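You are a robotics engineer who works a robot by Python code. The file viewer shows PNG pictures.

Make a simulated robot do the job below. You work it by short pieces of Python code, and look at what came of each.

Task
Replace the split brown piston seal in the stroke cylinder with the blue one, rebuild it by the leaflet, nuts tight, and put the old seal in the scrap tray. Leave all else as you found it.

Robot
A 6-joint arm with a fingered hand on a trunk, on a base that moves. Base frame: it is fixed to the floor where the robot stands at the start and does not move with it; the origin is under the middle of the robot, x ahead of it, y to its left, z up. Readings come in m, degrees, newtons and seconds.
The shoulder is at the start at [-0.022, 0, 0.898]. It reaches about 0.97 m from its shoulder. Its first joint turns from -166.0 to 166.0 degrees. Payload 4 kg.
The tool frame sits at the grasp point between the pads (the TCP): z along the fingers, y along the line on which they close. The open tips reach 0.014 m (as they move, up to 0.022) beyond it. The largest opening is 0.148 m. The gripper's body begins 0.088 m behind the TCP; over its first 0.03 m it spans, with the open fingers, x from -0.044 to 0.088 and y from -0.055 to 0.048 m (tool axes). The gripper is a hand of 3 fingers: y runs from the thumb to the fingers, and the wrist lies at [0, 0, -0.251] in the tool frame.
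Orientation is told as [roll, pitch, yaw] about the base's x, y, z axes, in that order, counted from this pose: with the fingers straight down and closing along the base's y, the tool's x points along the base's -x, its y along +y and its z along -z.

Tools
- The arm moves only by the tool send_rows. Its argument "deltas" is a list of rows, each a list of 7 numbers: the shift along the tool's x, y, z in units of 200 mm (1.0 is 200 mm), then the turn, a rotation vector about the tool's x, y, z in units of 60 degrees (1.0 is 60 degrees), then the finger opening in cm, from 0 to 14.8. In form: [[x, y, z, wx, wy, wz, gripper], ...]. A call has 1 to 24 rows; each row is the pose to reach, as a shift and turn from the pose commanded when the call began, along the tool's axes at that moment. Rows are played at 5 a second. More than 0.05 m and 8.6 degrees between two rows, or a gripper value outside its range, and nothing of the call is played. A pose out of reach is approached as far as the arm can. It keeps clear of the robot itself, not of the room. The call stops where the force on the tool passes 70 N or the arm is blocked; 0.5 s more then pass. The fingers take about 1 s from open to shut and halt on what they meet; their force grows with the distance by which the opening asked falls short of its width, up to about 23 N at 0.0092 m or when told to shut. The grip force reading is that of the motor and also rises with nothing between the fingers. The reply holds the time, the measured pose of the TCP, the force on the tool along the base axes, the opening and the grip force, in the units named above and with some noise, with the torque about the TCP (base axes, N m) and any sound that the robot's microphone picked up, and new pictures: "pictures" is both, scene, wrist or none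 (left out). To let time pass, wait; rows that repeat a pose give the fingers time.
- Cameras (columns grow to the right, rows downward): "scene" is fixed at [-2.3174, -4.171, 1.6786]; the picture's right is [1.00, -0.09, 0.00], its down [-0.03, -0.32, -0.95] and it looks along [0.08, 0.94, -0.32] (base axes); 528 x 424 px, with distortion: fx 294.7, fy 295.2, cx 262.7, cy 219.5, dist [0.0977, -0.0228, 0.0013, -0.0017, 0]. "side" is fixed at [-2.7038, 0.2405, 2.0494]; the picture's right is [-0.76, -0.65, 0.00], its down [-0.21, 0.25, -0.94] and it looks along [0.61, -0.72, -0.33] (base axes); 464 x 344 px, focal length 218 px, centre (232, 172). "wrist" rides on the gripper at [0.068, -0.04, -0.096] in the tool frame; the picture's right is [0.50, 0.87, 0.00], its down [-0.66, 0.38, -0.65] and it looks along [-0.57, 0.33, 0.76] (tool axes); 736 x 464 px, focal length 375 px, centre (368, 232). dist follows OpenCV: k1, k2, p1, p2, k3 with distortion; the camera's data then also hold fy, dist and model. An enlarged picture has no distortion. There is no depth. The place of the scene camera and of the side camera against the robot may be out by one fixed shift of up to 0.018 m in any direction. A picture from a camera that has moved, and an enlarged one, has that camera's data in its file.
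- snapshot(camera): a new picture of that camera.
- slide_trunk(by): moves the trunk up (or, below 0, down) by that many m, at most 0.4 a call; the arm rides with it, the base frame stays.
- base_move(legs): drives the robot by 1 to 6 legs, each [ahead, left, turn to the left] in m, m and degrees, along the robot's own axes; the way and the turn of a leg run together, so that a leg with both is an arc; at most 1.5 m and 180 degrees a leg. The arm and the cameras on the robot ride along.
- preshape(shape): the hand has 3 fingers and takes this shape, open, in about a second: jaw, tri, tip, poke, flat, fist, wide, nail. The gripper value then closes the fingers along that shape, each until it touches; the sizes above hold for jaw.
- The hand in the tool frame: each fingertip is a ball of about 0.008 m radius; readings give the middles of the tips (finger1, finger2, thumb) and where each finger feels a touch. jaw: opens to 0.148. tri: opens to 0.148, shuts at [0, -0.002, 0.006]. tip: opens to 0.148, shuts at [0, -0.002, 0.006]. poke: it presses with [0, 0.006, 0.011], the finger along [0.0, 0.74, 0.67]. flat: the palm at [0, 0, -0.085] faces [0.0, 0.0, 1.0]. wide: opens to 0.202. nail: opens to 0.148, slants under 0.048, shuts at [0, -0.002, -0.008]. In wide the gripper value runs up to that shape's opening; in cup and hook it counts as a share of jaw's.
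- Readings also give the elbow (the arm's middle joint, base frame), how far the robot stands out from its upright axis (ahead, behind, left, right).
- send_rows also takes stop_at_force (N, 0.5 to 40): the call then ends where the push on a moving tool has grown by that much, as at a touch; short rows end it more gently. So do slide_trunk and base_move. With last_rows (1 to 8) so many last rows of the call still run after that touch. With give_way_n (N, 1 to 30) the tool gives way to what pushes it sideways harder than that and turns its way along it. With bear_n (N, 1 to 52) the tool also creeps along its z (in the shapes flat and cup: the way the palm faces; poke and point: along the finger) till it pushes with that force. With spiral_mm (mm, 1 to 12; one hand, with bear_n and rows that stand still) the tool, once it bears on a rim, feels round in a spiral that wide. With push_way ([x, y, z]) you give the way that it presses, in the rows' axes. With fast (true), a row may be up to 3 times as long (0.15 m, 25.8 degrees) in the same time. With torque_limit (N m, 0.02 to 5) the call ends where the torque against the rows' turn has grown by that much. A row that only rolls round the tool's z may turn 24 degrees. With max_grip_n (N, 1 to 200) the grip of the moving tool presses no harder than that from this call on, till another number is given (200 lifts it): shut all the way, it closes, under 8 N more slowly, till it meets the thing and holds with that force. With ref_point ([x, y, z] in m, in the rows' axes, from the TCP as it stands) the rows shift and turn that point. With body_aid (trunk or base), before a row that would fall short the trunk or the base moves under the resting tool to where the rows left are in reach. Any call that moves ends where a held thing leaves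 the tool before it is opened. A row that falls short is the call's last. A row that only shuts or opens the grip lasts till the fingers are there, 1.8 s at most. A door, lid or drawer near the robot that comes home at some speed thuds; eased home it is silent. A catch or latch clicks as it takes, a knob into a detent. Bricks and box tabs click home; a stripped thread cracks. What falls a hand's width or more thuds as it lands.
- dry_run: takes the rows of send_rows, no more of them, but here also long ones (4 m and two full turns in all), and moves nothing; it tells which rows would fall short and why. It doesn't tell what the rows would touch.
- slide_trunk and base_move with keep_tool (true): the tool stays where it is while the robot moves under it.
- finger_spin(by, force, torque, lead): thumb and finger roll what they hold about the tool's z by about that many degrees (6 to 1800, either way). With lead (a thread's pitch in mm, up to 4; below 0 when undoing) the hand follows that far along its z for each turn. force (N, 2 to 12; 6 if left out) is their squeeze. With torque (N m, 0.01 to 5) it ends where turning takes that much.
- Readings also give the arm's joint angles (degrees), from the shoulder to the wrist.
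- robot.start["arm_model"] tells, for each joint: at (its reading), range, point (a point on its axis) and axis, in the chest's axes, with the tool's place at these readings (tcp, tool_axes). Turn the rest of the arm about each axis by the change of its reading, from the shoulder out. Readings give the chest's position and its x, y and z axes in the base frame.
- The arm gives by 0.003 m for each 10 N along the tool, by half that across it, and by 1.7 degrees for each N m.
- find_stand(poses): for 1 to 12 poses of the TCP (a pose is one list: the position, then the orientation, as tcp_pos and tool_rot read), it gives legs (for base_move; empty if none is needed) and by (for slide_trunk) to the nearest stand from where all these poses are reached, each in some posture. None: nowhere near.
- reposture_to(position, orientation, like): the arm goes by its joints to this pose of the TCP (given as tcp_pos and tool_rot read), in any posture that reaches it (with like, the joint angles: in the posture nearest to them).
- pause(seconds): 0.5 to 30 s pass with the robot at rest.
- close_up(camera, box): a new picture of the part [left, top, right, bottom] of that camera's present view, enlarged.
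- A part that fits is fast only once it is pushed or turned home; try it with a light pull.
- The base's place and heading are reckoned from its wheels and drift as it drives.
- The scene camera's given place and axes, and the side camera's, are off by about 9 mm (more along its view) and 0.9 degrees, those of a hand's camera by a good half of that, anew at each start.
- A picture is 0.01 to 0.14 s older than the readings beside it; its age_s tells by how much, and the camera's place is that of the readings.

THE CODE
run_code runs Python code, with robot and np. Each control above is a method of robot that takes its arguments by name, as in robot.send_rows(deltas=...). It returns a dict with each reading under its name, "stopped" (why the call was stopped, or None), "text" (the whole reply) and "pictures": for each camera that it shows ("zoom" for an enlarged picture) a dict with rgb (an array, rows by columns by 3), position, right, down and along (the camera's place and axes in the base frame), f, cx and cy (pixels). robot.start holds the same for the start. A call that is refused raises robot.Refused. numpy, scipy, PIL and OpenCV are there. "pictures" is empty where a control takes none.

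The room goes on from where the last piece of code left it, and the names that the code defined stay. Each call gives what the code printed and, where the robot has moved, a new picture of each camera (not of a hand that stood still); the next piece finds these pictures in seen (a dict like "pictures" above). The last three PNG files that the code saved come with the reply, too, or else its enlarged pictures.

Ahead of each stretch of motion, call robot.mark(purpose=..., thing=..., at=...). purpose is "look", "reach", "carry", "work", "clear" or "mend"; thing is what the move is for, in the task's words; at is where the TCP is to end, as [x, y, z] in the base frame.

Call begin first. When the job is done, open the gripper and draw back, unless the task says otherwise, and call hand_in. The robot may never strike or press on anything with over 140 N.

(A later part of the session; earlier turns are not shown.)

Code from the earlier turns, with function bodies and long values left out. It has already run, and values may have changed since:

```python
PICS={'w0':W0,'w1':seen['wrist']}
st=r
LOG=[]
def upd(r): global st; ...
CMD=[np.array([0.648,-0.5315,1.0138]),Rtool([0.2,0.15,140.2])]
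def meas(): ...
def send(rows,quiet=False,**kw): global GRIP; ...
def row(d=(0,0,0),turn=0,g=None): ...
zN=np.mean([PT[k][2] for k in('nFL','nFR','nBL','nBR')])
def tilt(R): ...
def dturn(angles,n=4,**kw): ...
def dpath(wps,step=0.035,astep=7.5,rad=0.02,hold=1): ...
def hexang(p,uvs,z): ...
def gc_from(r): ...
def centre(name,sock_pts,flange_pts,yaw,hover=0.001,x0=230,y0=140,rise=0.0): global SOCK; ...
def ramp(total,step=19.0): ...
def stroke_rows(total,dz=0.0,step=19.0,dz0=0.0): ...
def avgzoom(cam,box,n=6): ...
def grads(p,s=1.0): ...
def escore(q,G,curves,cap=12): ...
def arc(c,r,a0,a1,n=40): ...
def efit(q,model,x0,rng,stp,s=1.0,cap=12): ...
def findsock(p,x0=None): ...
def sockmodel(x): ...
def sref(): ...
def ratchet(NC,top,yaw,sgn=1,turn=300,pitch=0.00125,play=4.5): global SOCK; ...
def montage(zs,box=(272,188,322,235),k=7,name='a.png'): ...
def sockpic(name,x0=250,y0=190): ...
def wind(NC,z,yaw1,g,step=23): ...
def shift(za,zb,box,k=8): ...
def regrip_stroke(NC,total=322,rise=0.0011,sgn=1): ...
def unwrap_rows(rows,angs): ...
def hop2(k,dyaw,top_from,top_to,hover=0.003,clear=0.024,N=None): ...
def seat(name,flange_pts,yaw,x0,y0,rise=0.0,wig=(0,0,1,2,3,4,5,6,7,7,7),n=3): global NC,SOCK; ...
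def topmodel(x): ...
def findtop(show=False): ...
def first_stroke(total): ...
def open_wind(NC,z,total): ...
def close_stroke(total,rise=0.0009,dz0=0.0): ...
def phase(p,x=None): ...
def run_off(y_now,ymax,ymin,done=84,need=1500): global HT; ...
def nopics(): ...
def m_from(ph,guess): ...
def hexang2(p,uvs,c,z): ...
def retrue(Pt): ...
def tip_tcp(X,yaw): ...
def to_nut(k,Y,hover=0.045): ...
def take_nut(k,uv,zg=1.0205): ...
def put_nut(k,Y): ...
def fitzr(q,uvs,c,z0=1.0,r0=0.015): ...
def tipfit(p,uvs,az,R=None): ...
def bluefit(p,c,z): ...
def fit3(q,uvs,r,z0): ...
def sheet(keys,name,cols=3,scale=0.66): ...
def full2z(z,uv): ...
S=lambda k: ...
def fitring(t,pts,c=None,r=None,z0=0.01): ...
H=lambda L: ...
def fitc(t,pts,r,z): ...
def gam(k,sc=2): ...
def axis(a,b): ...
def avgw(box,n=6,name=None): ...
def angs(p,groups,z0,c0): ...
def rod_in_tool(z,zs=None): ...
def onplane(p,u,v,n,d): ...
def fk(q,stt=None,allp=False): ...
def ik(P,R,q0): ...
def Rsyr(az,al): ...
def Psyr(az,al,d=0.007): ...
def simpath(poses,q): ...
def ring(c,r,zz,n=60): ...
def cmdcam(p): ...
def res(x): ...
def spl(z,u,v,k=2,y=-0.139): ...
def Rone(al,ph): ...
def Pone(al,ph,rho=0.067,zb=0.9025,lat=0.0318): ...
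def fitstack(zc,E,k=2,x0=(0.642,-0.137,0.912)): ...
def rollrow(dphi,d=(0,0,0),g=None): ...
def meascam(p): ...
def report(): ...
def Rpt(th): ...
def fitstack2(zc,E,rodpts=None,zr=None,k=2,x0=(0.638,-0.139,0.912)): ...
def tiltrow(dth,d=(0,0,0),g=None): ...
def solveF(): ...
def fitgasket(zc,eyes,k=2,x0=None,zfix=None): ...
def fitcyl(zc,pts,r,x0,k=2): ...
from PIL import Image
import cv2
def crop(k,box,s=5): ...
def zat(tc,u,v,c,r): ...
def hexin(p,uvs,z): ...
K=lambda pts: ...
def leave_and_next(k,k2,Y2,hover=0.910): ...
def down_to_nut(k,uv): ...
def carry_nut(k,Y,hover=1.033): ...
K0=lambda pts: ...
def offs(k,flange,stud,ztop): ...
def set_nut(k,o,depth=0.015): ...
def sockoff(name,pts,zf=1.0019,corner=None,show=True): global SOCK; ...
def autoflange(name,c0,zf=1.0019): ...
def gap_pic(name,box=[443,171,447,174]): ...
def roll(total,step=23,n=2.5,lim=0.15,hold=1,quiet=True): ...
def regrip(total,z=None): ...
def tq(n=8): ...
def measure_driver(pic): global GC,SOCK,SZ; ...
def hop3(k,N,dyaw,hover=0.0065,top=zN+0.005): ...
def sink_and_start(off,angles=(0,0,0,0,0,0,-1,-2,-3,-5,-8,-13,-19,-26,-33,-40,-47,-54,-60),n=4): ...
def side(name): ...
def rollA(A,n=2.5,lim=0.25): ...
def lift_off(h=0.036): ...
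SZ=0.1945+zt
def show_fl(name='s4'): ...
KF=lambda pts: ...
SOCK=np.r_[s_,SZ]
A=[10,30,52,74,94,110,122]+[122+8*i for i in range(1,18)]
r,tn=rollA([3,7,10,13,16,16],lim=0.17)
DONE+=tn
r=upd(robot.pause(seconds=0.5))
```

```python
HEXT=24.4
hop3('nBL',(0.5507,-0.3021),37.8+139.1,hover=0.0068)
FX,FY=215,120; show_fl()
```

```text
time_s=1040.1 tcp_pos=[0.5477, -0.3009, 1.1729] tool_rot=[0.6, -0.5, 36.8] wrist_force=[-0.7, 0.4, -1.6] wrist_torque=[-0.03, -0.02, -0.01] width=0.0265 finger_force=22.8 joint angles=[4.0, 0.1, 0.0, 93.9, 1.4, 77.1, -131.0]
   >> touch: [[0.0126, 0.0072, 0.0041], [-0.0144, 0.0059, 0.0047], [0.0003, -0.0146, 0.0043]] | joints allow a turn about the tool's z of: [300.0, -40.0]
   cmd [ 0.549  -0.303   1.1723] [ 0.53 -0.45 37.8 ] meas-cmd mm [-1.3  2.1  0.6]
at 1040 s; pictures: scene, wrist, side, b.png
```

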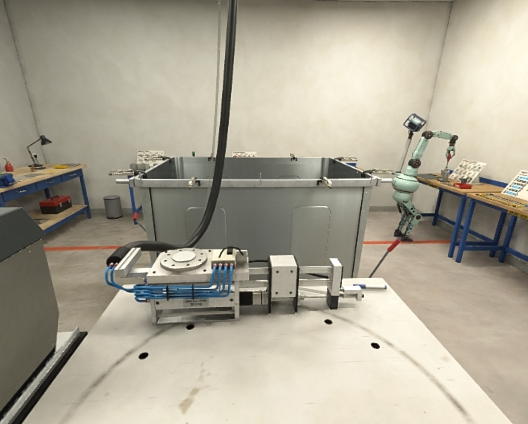

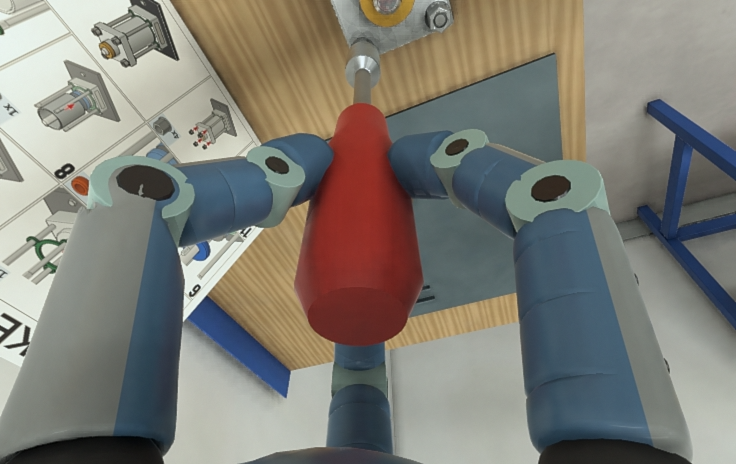

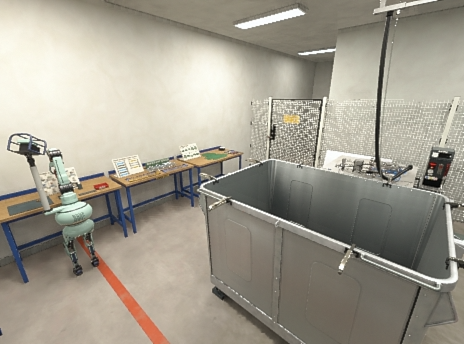

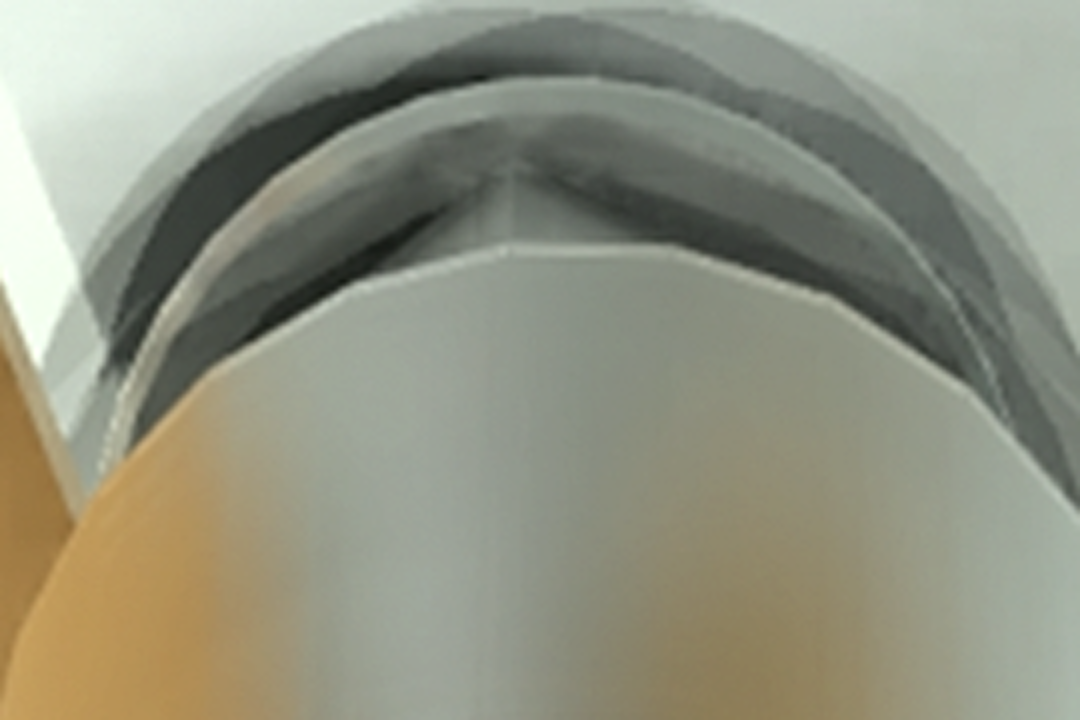

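```python
off=sockoff('s4',KF([(560,76),(410,98),(265,180),(150,325),(102,455),(720,103),(860,195),(965,320),(1005,410)]),corner=KF([(512,168)]),show=False)
robot.mark(purpose='work',thing='back left nut',at=[float(v) for v in CMD[0]+[0,0,-0.018]])
d=np.r_[off,0]*0.55; dz=(meas()[0]+meas()[1]@SOCK)[2]-1.0153
r=send([row(d*0.8+[0,0,-dz*0.5]),row(d+[0,0,-dz]),row(d+[0,0,-dz])])
p=avgw([336,22,392,72],6,'s4'); show_fl()
```

```text
SOCK [-0.0009 -0.0017  0.1526] 0.65 phase (9.5, 15) | flange (array([ 0.5502, -0.2995]), 4.8154576673250724e-05) free r 0.00846 | socket [ 0.5496 -0.2996  1.0203] | move mm [0.62 0.15]
corner r 0.0074 base phase 12.5
socket base phase 12.4
time_s=1040.9 tcp_pos=[0.5471, -0.3021, 1.1671] tool_rot=[0.6, -0.4, 36.7] wrist_force=[-0.1, -1.2, -1.5] wrist_torque=[0.02, -0.02, 0.0] width=0.0265 finger_force=22.7 joint angles=[4.0, 0.2, 0.0, 94.7, 1.4, 76.3, -130.8]
   >> touch: [[0.0115, 0.008, 0.0035], [-0.0135, 0.006, 0.0054], [-0.0003, -0.015, 0.004]] | joints allow a turn about the tool's z of: [300.0, -40.0]
   cmd [ 0.5493 -0.303   1.1673] [ 0.53 -0.45 37.8 ] meas-cmd mm [-2.2  0.9 -0.2]
at 1041 s; pictures: scene, wrist, side, b.png
```

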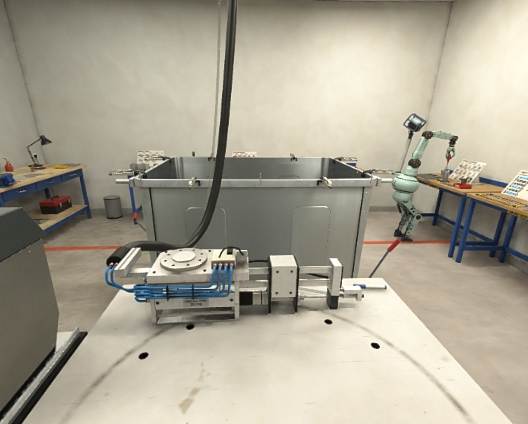

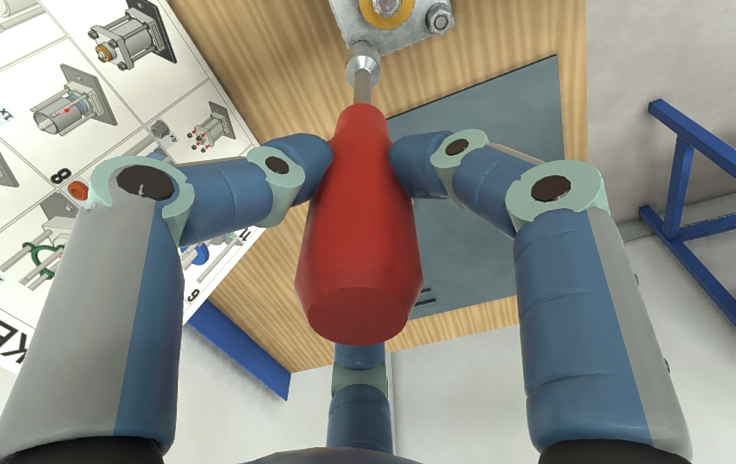

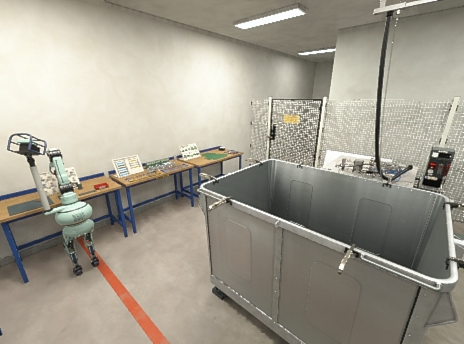

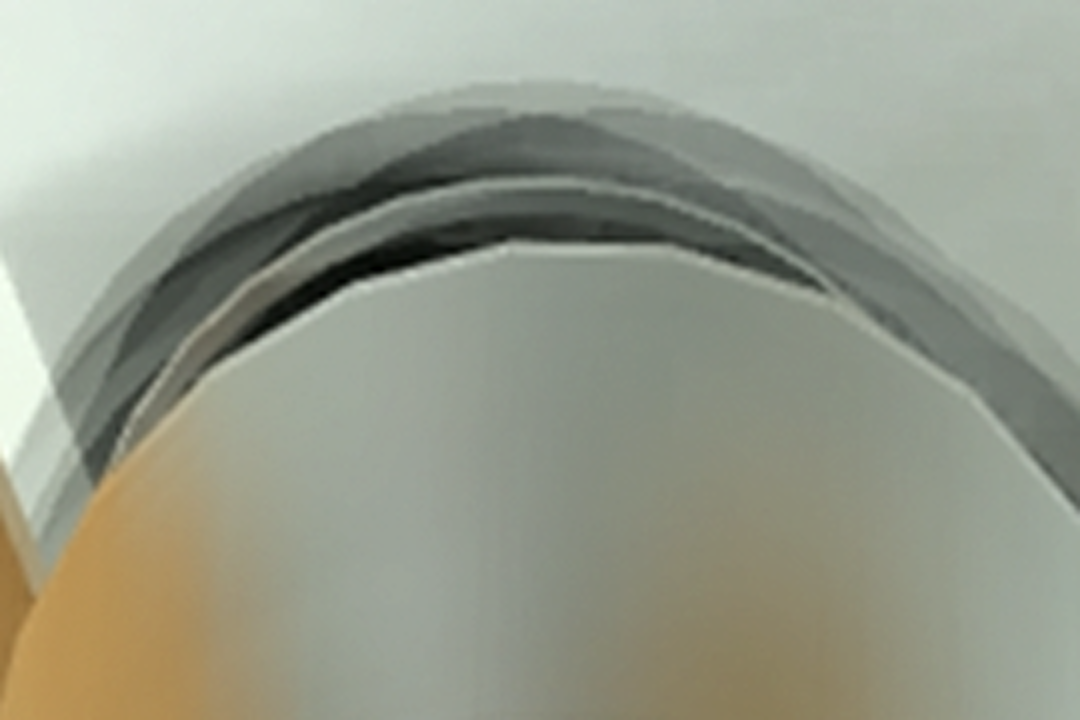

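```python
off=sockoff('s4',KF([(535,176),(390,198),(250,275),(150,385),(115,455),(690,201),(820,275)]),show=False)
if np.linalg.norm(off)<0.0018:
    s_=sink_and_start(off*0.9,angles=(0.5,1,1,1,1,0.5,0,-1,-2,-4,-8,-13,-19,-26,-33,-40,-47,-54,-60))
    side('sc12')
```

```text
SOCK [-0.0009 -0.0017  0.1526] 0.64 phase (9.0, 14) | flange (array([ 0.5496, -0.3009]), 6.759005248907837e-05) free r 0.00831 | socket [ 0.5487 -0.301   1.0145] | move mm [0.9  0.12]
time_s=1045.1 tcp_pos=[0.5476, -0.3009, 1.1622] tool_rot=[0.5, -0.7, -23.0] wrist_force=[-0.4, -1.0, 0.6] wrist_torque=[0.0, -0.01, 0.0] width=0.0266 finger_force=23.1 joint angles=[3.3, -0.1, 0.0, 96.1, 0.8, 74.5, -70.3]
   >> touch: [[0.0123, 0.008, 0.0042], [-0.0142, 0.0054, 0.005], [-0.0006, -0.0152, 0.0039]] | joints allow a turn about the tool's z of: [240.0, -100.0]
   cmd [ 0.5501 -0.3007  1.1616] [  0.53  -0.45 -22.2 ] meas-cmd mm [-2.5 -0.2  0.6]
sank 0.0049
at 1045 s; pictures: scene, wrist, side, b.png
```

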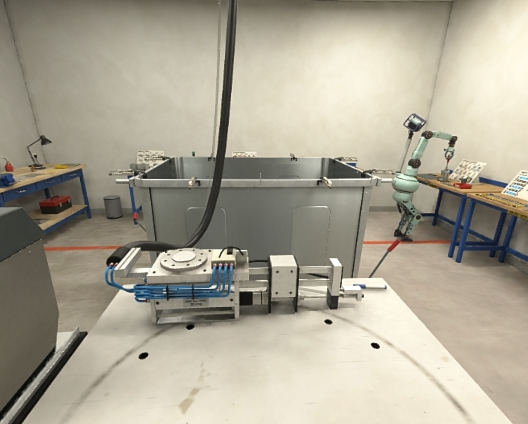

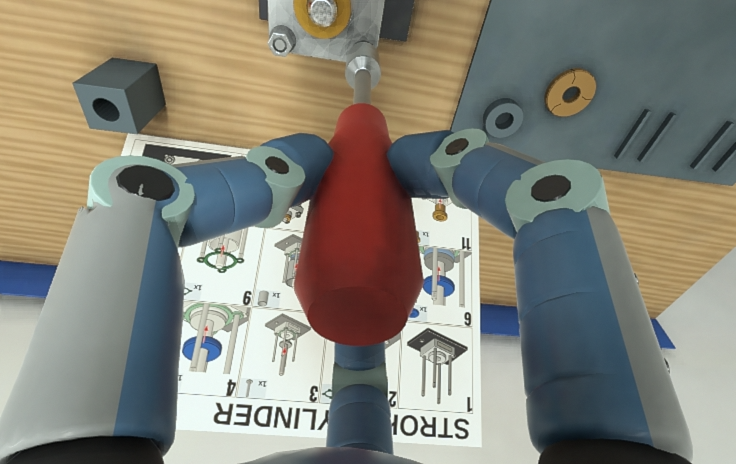

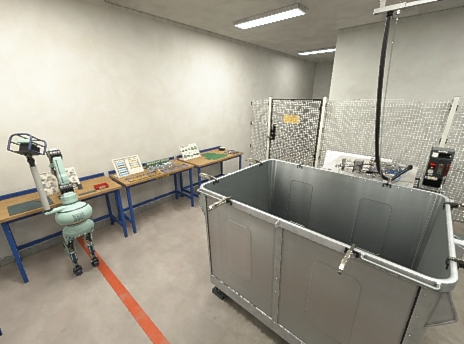

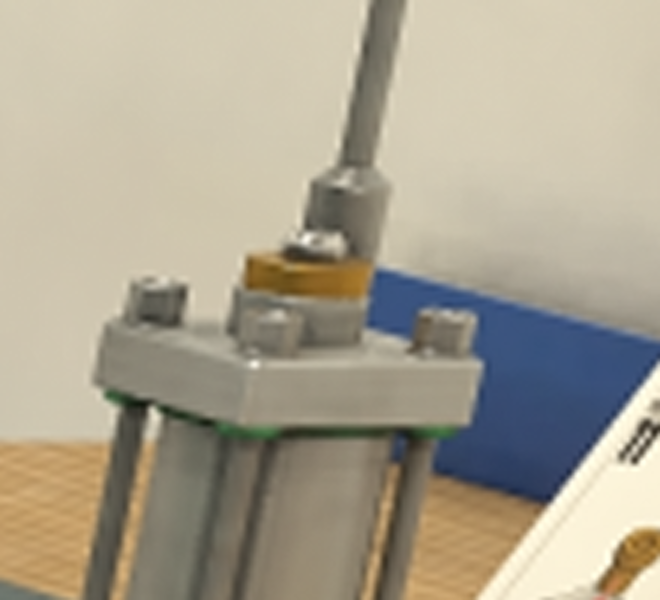

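```python
p=avgw([336,22,392,72],8,'s4'); FX,FY=215,120; show_fl(); Image.fromarray(p['rgb']).save('a.png')
```

```text
at 1045 s; pictures: b.png, a.png
```

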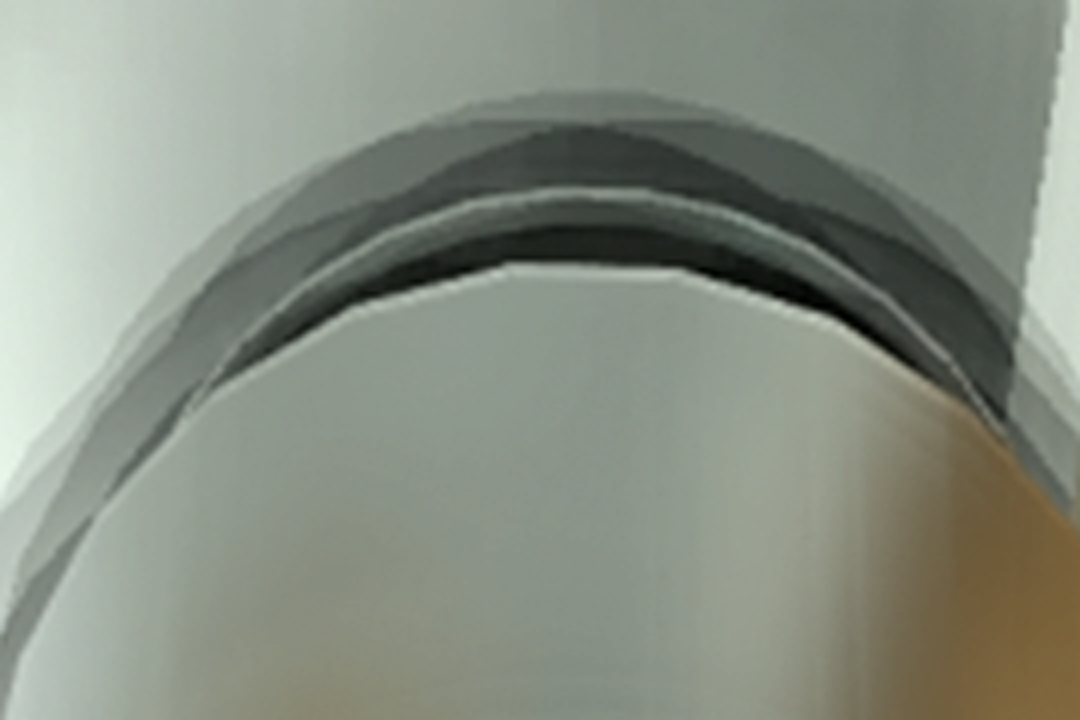

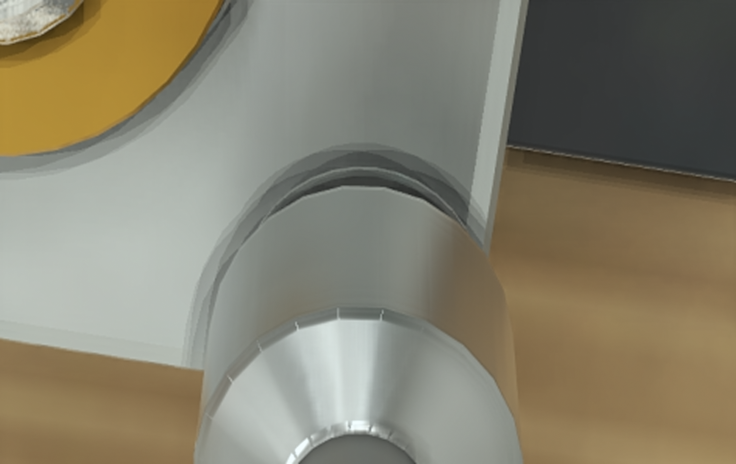

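```python
x,sc=findtop(); print(x,sc)
pts=KF([(595,187),(450,204),(300,282),(190,402),(740,212),(880,295),(1000,425)])
for gap in (0.011,0.012,0.010):
    zs=(meas()[0]+meas()[1]@SOCK)[2]
    off=sockoff('s4',pts,zf=zs-gap,show=False)
```

```text
[-0.0242 -0.0101 -0.035 ] 0.12424128205172803
SOCK [-0.0012 -0.0015  0.1526] 0.57 phase (10.2, 12) | flange (array([ 0.5503, -0.3023]), 5.137860176374423e-05) free r 0.00856 | socket [ 0.5504 -0.3023  1.0096] | move mm [-0.1   0.02]
SOCK [-0.0012 -0.0015  0.1526] 0.57 phase (10.2, 12) | flange (array([ 0.5505, -0.3023]), 6.236755233203148e-05) free r 0.0086 | socket [ 0.5504 -0.3023  1.0096] | move mm [0.15 0.04]
SOCK [-0.0012 -0.0015  0.1526] 0.57 phase (10.2, 12) | flange (array([ 0.55  , -0.3023]), 4.952207472539924e-05) free r 0.00853 | socket [ 0.5504 -0.3023  1.0096] | move mm [-0.36  0.  ]
at 1045 s; pictures: 2081_zoom.png
```

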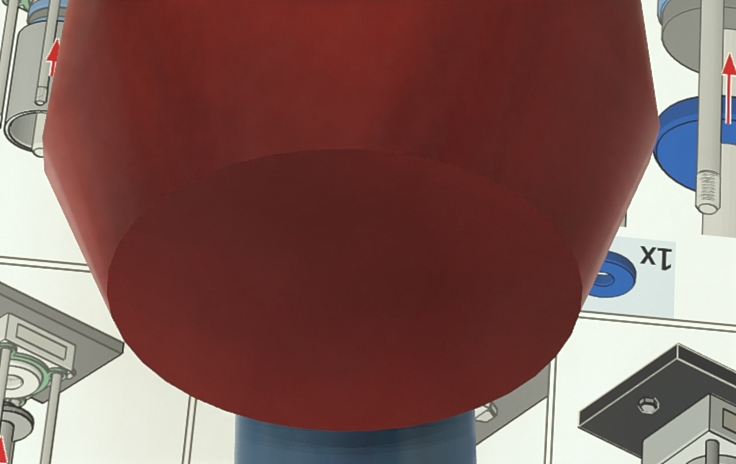

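```python
z0=st['tcp_pos'][2]
r=dturn(list(-np.arange(1,25)*2.8),n=3.5); print('sank',z0-r['tcp_pos'][2])
p=avgw([336,22,392,72],4,'s4'); Image.fromarray(p['rgb']).save('a.png')
```

```text
time_s=1050.4 tcp_pos=[0.5507, -0.2985, 1.1528] tool_rot=[0.5, -0.7, -90.0] wrist_force=[-1.0, -0.6, 0.3] wrist_torque=[-0.04, 0.01, -0.01] width=0.0268 finger_force=22.9 joint angles=[2.4, 0.7, 0.0, 96.7, -0.3, 73.3, -2.1]
   >> touch: [[0.0125, 0.0083, 0.0037], [-0.0146, 0.0061, 0.0051], [-0.0001, -0.0155, 0.0044]] | joints allow a turn about the tool's z of: [170.0, -170.0]
   cmd [ 0.5525 -0.2993  1.1523] [  0.53  -0.45 -89.4 ] meas-cmd mm [-1.8  0.8  0.5]
sank 0.009399999999999853
at 1050 s; pictures: scene, wrist, side, a.png
```

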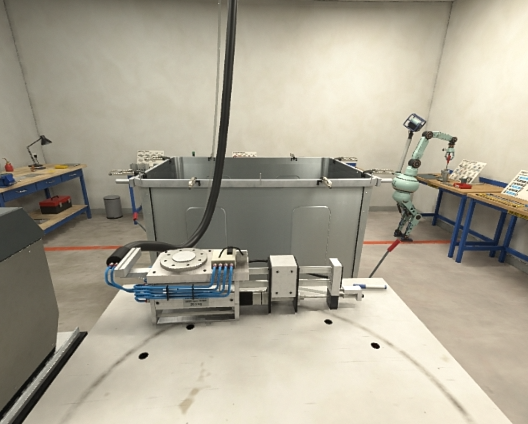

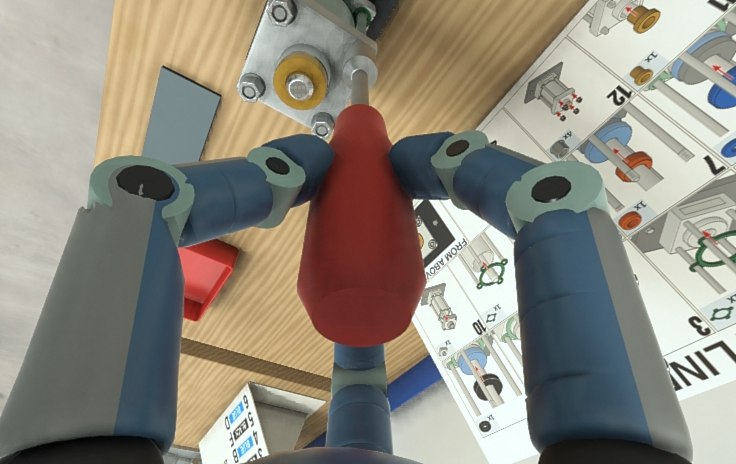

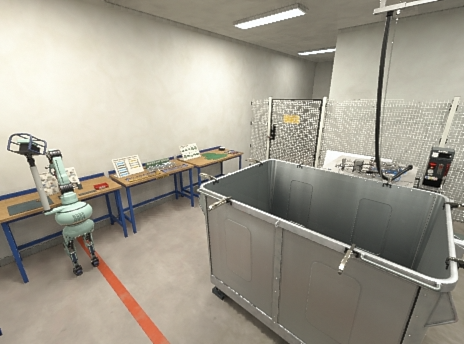

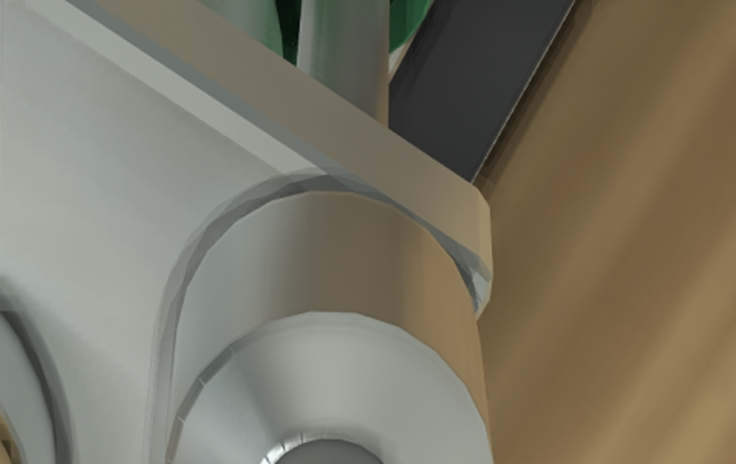

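```python
rows=stroke_rows(-170,-0.0006,step=22)
r=send(rows+[rows[-1]],fast=True,ref_point=sref()); DONE=250
NC=(CMD[0]+CMD[1]@SOCK)[:2].copy(); print('NC',NC)
NC=0.5*(NC+np.array([0.5510,-0.3018]))
def regrip(total,z=None):
    open_wind(NC,CMD[0][2] if z is None else z,total)
    try: x,sc=findtop()
    except Exception: x,sc=np.zeros(3),0
    h=st['tcp_pos'][2]-x[2]
    r=send([row(g=1.0)],quiet=True); print('  top',x.round(4),round(sc,2),'height',round(h,4),'closed',r['wrist_force'],r['wrist_torque'],r['width'])
for i in range(3):
    regrip(329 if i==0 else 330,z=1.1525-0.00115*i)
    r,tn=roll(-330,lim=0.12); DONE+=-tn; print(DONE)
    if r['stopped'] or r['wrist_torque'][2]>0.09: break
side('sc13')
```

```text
time_s=1052.8 tcp_pos=[0.5507, -0.3036, 1.1522] tool_rot=[0.5, -0.6, 99.9] wrist_force=[-0.3, 0.6, 1.3] wrist_torque=[0.04, 0.06, 0.0] width=0.0268 finger_force=22.8 joint angles=[3.9, 1.5, 0.0, 95.8, 1.1, 74.5, 166.3]
   >> touch: [[0.0117, 0.0081, 0.004], [-0.0142, 0.0062, 0.0051], [0.0003, -0.0143, 0.0044]] | joints allow a turn about the tool's z of: [0.0, -330.0]
   cmd [ 0.5527 -0.3042  1.1517] [  0.53  -0.45 100.6 ] meas-cmd mm [-2.   0.6  0.5]
NC [ 0.5523 -0.3018]
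  top [-0.0012  0.0003 -0.0426] 0.87 height 1.1933 closed [0.7, 0.3, -0.3] [-0.03, -0.01, -0.04] 0.0294
t 1062.6 turned -330 z 1.1487 yaw 98.6 F [-0.1, 0.0, 0.0] T [0.03, -0.01, 0.02] w 0.0294 None
580.0
  top [-0.0008  0.0003 -0.0418] 0.86 height 1.1928 closed [0.2, 0.4, -0.9] [-0.01, 0.0, 0.02] 0.0256
t 1072.2 turned -330 z 1.1491 yaw 98.7 F [0.1, 0.6, 2.2] T [0.01, -0.04, 0.04] w 0.0257 None
910.3
  top [-0.0012  0.0001 -0.0418] 0.88 height 1.192 closed [-1.1, -0.1, 0.0] [0.0, 0.02, -0.05] 0.0278
t 1081.5 turned -330 z 1.1478 yaw 98.7 F [0.0, 0.8, 0.9] T [-0.03, 0.06, -0.01] w 0.0283 None
1240.2
at 1081 s; pictures: scene, wrist, side, b.png
```

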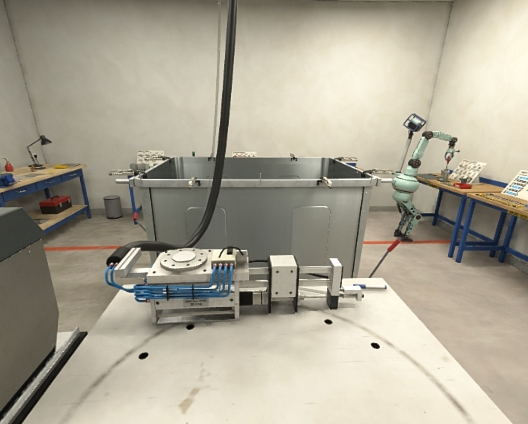

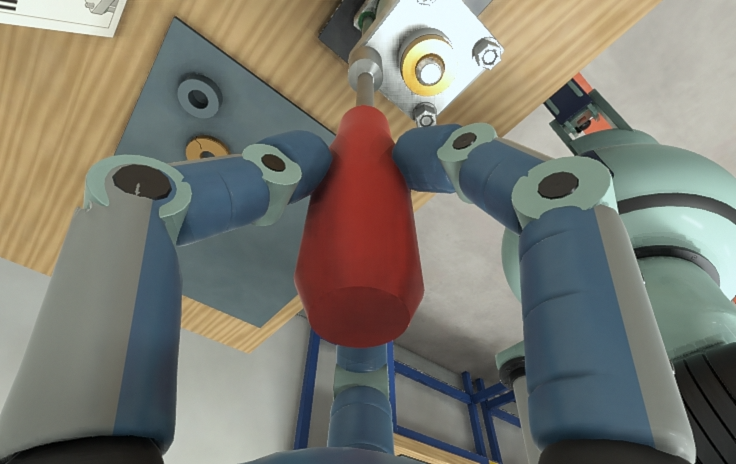

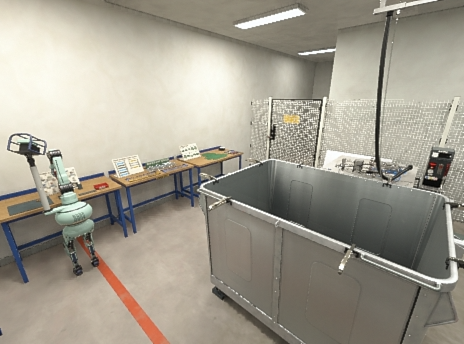

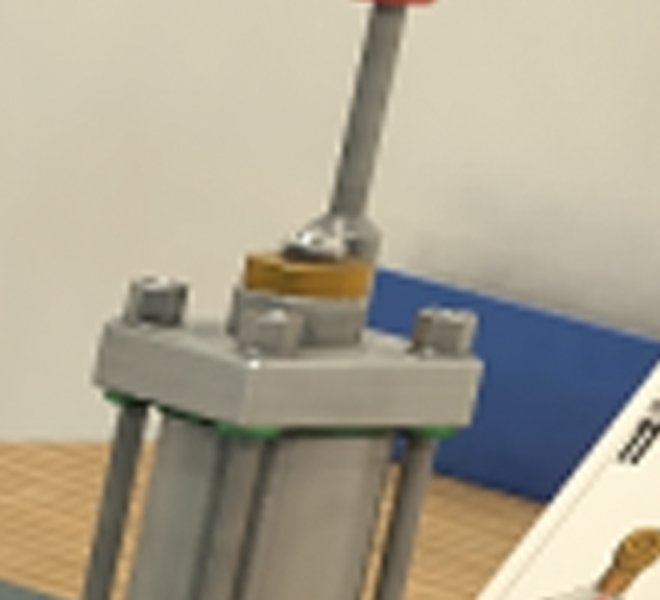

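```python
regrip(330,z=1.1495)
A=[10,30,52,74,96,118,138,154]+[154+8.5*i for i in range(1,17)]
r,tn=rollA(A,lim=0.30); DONE+=tn; print(DONE)
side('sc14')
```

```text
top [-0.0011  0.0006 -0.0412] 0.88 height 1.1899 closed [-0.3, 0.5, -0.2] [0.0, 0.0, 0.03] 0.0275
t 1093.0 turned cw 244 z 1.1471 yaw -174.8 F [-1.4, 1.3, 0.4] T [-0.01, 0.01, 0.27] w 0.0273 stopped in row 20: the torque grew by the amount asked; the commanded pose is now the measured one []
1484.0
at 1093 s; pictures: scene, wrist, side, b.png
```

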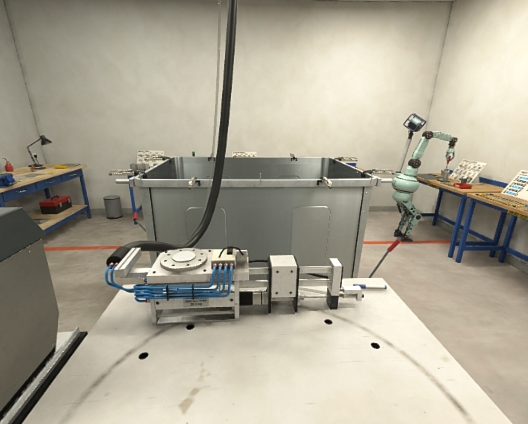

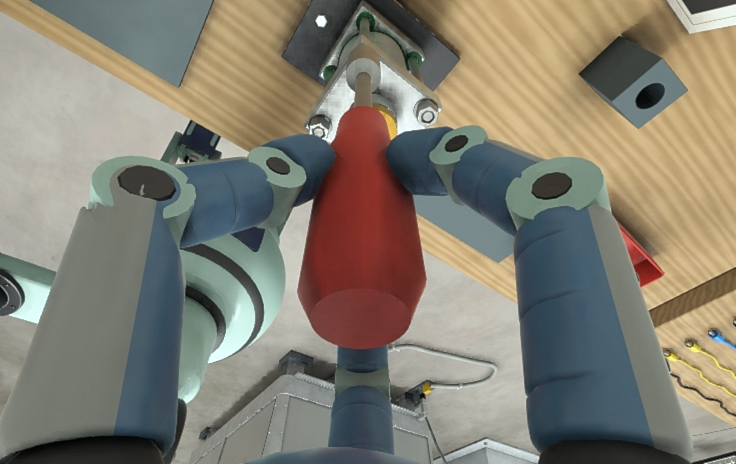

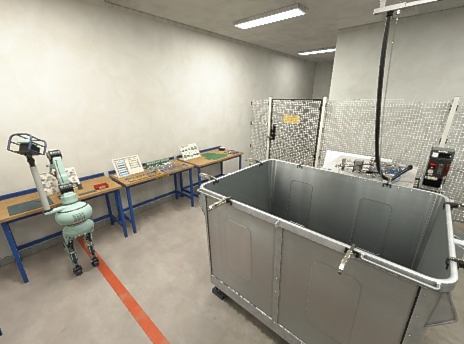

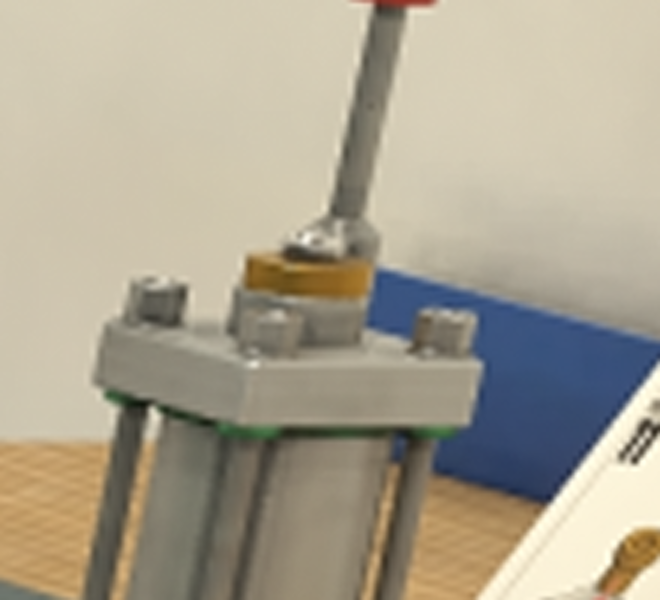

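```python
r,tn=rollA([3,6,9,12,14,14],lim=0.15); DONE+=tn; print(DONE)
r=upd(robot.pause(seconds=0.5)); print(r['wrist_torque'])
```

```text
t 1096.0 turned cw 14 z 1.1471 yaw 171.2 F [0.4, 0.1, 2.8] T [-0.08, 0.03, 0.39] w 0.0272 None []
1497.9
[-0.03, 0.01, 0.41]
at 1097 s; pictures: scene, wrist, side
```

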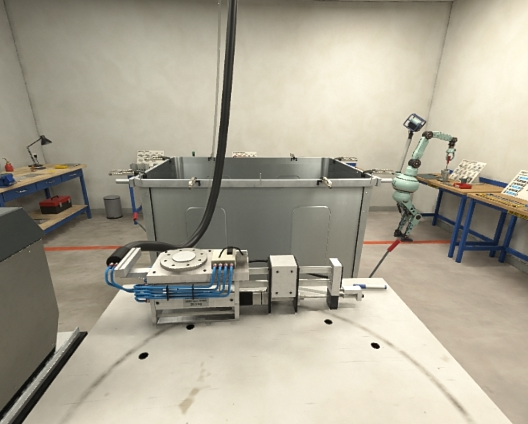

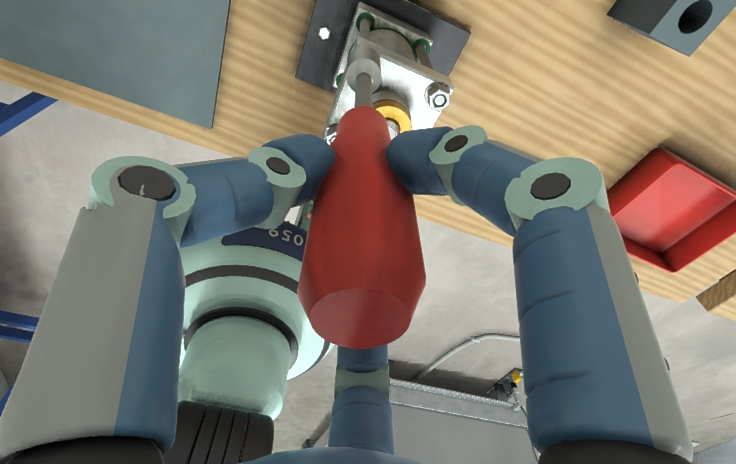

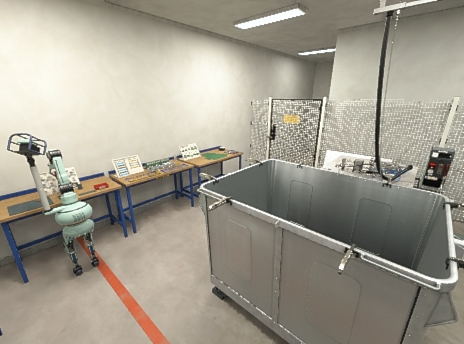

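```python
def shift(k1,k2,box):
    a=PICS[k1]['rgb'][box[1]:box[3],box[0]:box[2]].astype(np.float32).mean(2); b=PICS[k2]['rgb'][box[1]:box[3],box[0]:box[2]].astype(np.float32).mean(2)
    w=np.eye(2,3,dtype=np.float32); cv2.findTransformECC(a,b,w,cv2.MOTION_TRANSLATION,(3,200,1e-6),None,3); return w[:,2].round(2)
for k in ('sc3','sc8','sc11','sc14'): print(k,'near corner',shift('sc2',k,(215,183,260,215)),'left',shift('sc2',k,(175,172,205,200)),'right',shift('sc2',k,(285,182,318,210)))
lift_off(0.036)
```

```text
sc3 near corner [-0.09  0.3 ] left [-0.19  0.38] right [-0.23 -0.03]
sc8 near corner [-0.49  0.71] left [-0.23  0.58] right [-1.16  0.7 ]
sc11 near corner [-0.27  0.93] left [-0.22  0.6 ] right [-1.1   0.83]
sc14 near corner [-0.37  0.89] left [-0.23  0.62] right [-1.1   1.03]
time_s=1098.2 tcp_pos=[0.551, -0.3017, 1.1819] tool_rot=[0.3, 0.2, 173.5] wrist_force=[0.0, -0.4, -0.6] wrist_torque=[0.01, 0.02, 0.01] width=0.0271 finger_force=23.1 joint angles=[3.0, 0.3, 0.0, 92.1, 0.1, 78.6, 93.7]
   >> touch: [[0.011, 0.0082, 0.0047], [-0.0163, 0.0058, 0.0037], [0.0, -0.0149, 0.0041]] | joints allow a turn about the tool's z of: [80.0, -260.0]
   cmd [ 0.5515 -0.3022  1.1818] [  0.    0.  174.2] meas-cmd mm [-0.5  0.5  0.1]
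top [-0.0065  0.0011 -0.0411] 0.62 SOCK [-0.0002  0.0013  0.1534] 0.57 GC [-0.005   0.0012  0.006 ] phase (9.8, 20)
at 1098 s; pictures: scene, wrist, side, b.png, a.png
```

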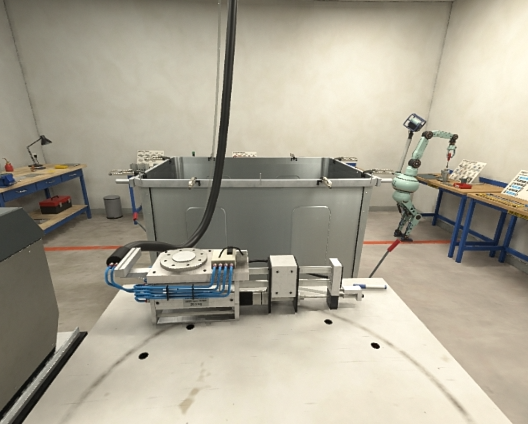

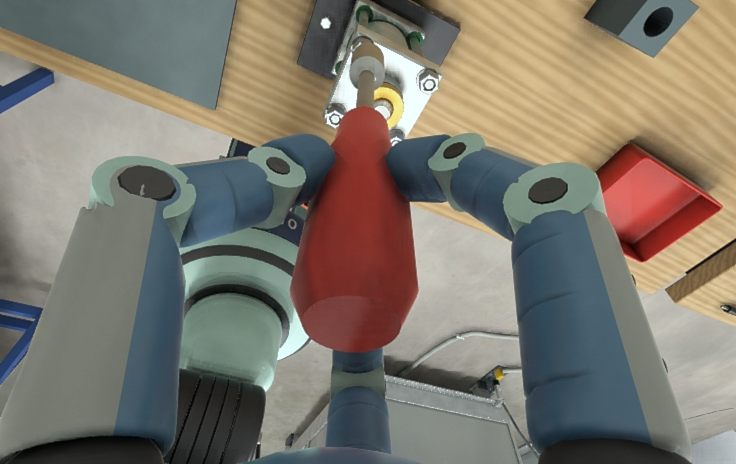

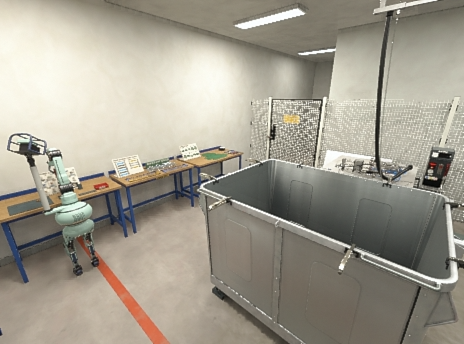

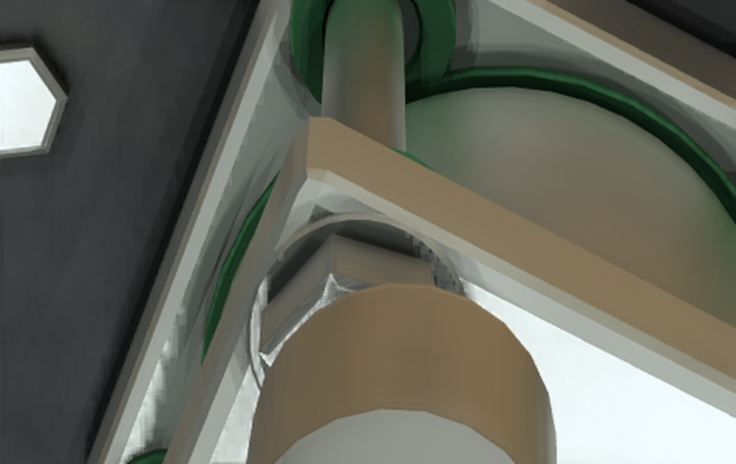

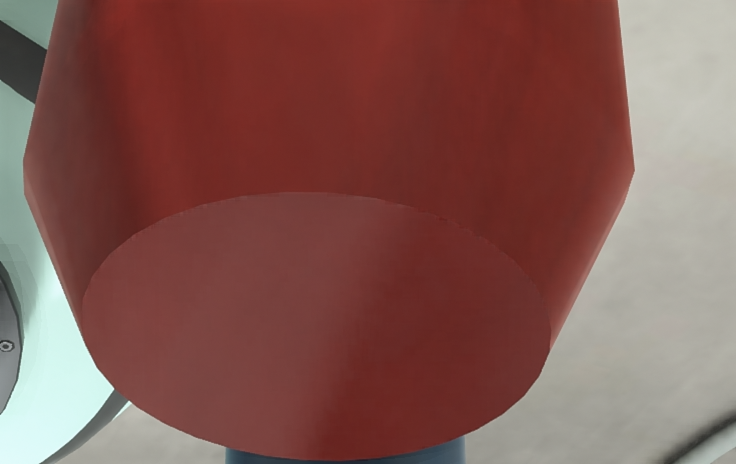

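```python
HEXT=24.8
for it in range(2):
    s_,sc2=findsock(PICS['s6']); SOCK=np.r_[s_,SZ]
print(SOCK,sc2)
hop3('nBR',(0.5497,-0.3541),-2.0,hover=0.006,top=zN-0.003)
FX,FY=250,120; show_fl()
```

```text
[-0.0001  0.0011  0.1534] 0.8918510942130936
time_s=1100.0 tcp_pos=[0.5526, -0.3526, 1.1644] tool_rot=[0.2, -2.1, 172.0] wrist_force=[0.0, -0.4, -0.9] wrist_torque=[-0.02, 0.01, 0.02] width=0.0272 finger_force=23.1 joint angles=[10.3, 3.4, 0.0, 91.3, 1.3, 78.7, 87.6]
   >> touch: [[0.0109, 0.0082, 0.0036], [-0.0162, 0.0058, 0.0039], [0.0002, -0.0144, 0.0035]] | joints allow a turn about the tool's z of: [80.0, -260.0]
   cmd [ 0.555  -0.3536  1.1642] [  0.02  -1.89 172.2 ] meas-cmd mm [-2.4  1.   0.2]
at 1100 s; pictures: scene, wrist, side, b.png
```

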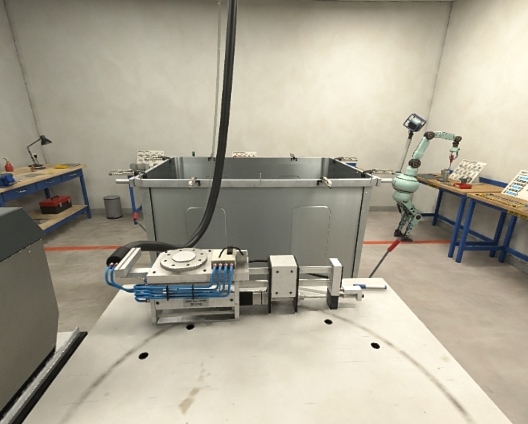

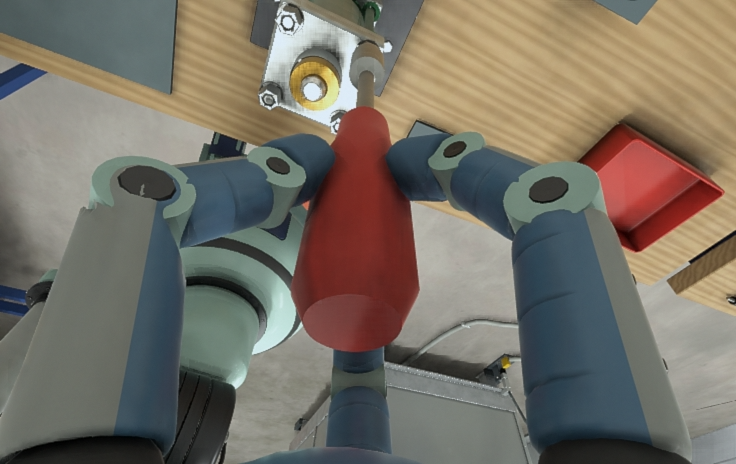

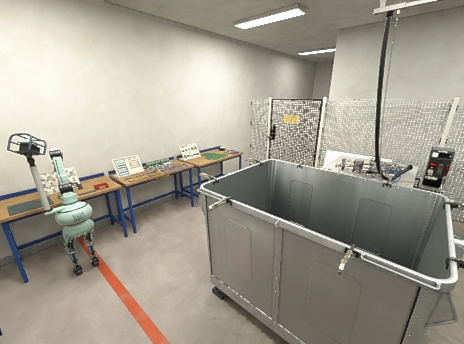

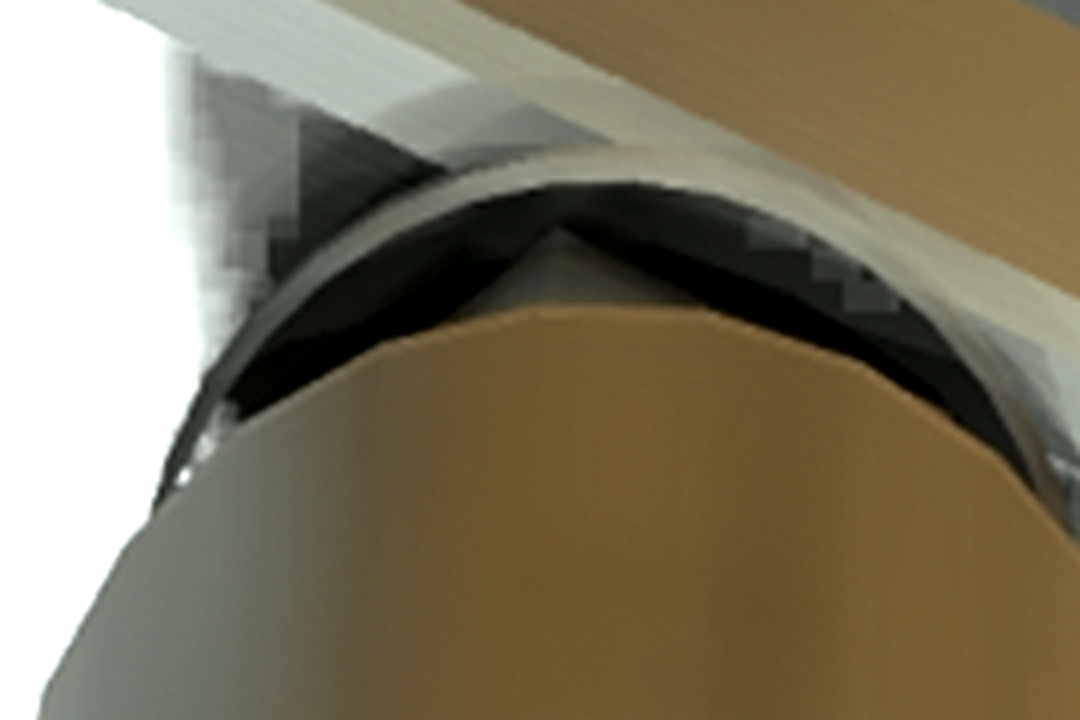

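```python
ZF=0.9933
off=sockoff('s4',KF([(615,146),(450,176),(310,256),(200,390),(158,500),(780,178),(930,280),(1040,420)]),zf=ZF,corner=KF([(560,228)]),show=False)
robot.mark(purpose='work',thing='back right nut',at=[float(v) for v in CMD[0]+[0,0,-0.016]])
d=np.r_[off,0]*0.85; dz=(meas()[0]+meas()[1]@SOCK)[2]-1.0068
r=send([row(d*0.8+[0,0,-dz*0.5]),row(d+[0,0,-dz]),row(d+[0,0,-dz])])
p=avgw([336,22,392,72],6,'s4'); show_fl()
```

```text
SOCK [-0.0005  0.0011  0.1534] 0.69 phase (10.2, 21) | flange (array([ 0.5455, -0.3536]), 0.00010398077034199683) free r 0.00861 | socket [ 0.5463 -0.3534  1.0111] | move mm [-0.84 -0.24]
corner r 0.0075 base phase 28.4
socket base phase 27.2
time_s=1100.7 tcp_pos=[0.5541, -0.354, 1.1595] tool_rot=[0.2, -2.1, 172.1] wrist_force=[-0.4, -0.4, -0.8] wrist_torque=[-0.02, 0.01, 0.02] width=0.0272 finger_force=22.9 joint angles=[10.5, 3.4, 0.0, 91.9, 1.3, 78.0, 87.5]
   >> touch: [[0.011, 0.0086, 0.0037], [-0.0157, 0.0065, 0.0035], [-0.0003, -0.0153, 0.0039]] | joints allow a turn about the tool's z of: [80.0, -260.0]
   cmd [ 0.5543 -0.3538  1.1599] [  0.02  -1.89 172.2 ] meas-cmd mm [-0.2 -0.2 -0.4]
at 1101 s; pictures: scene, wrist, side, b.png
```

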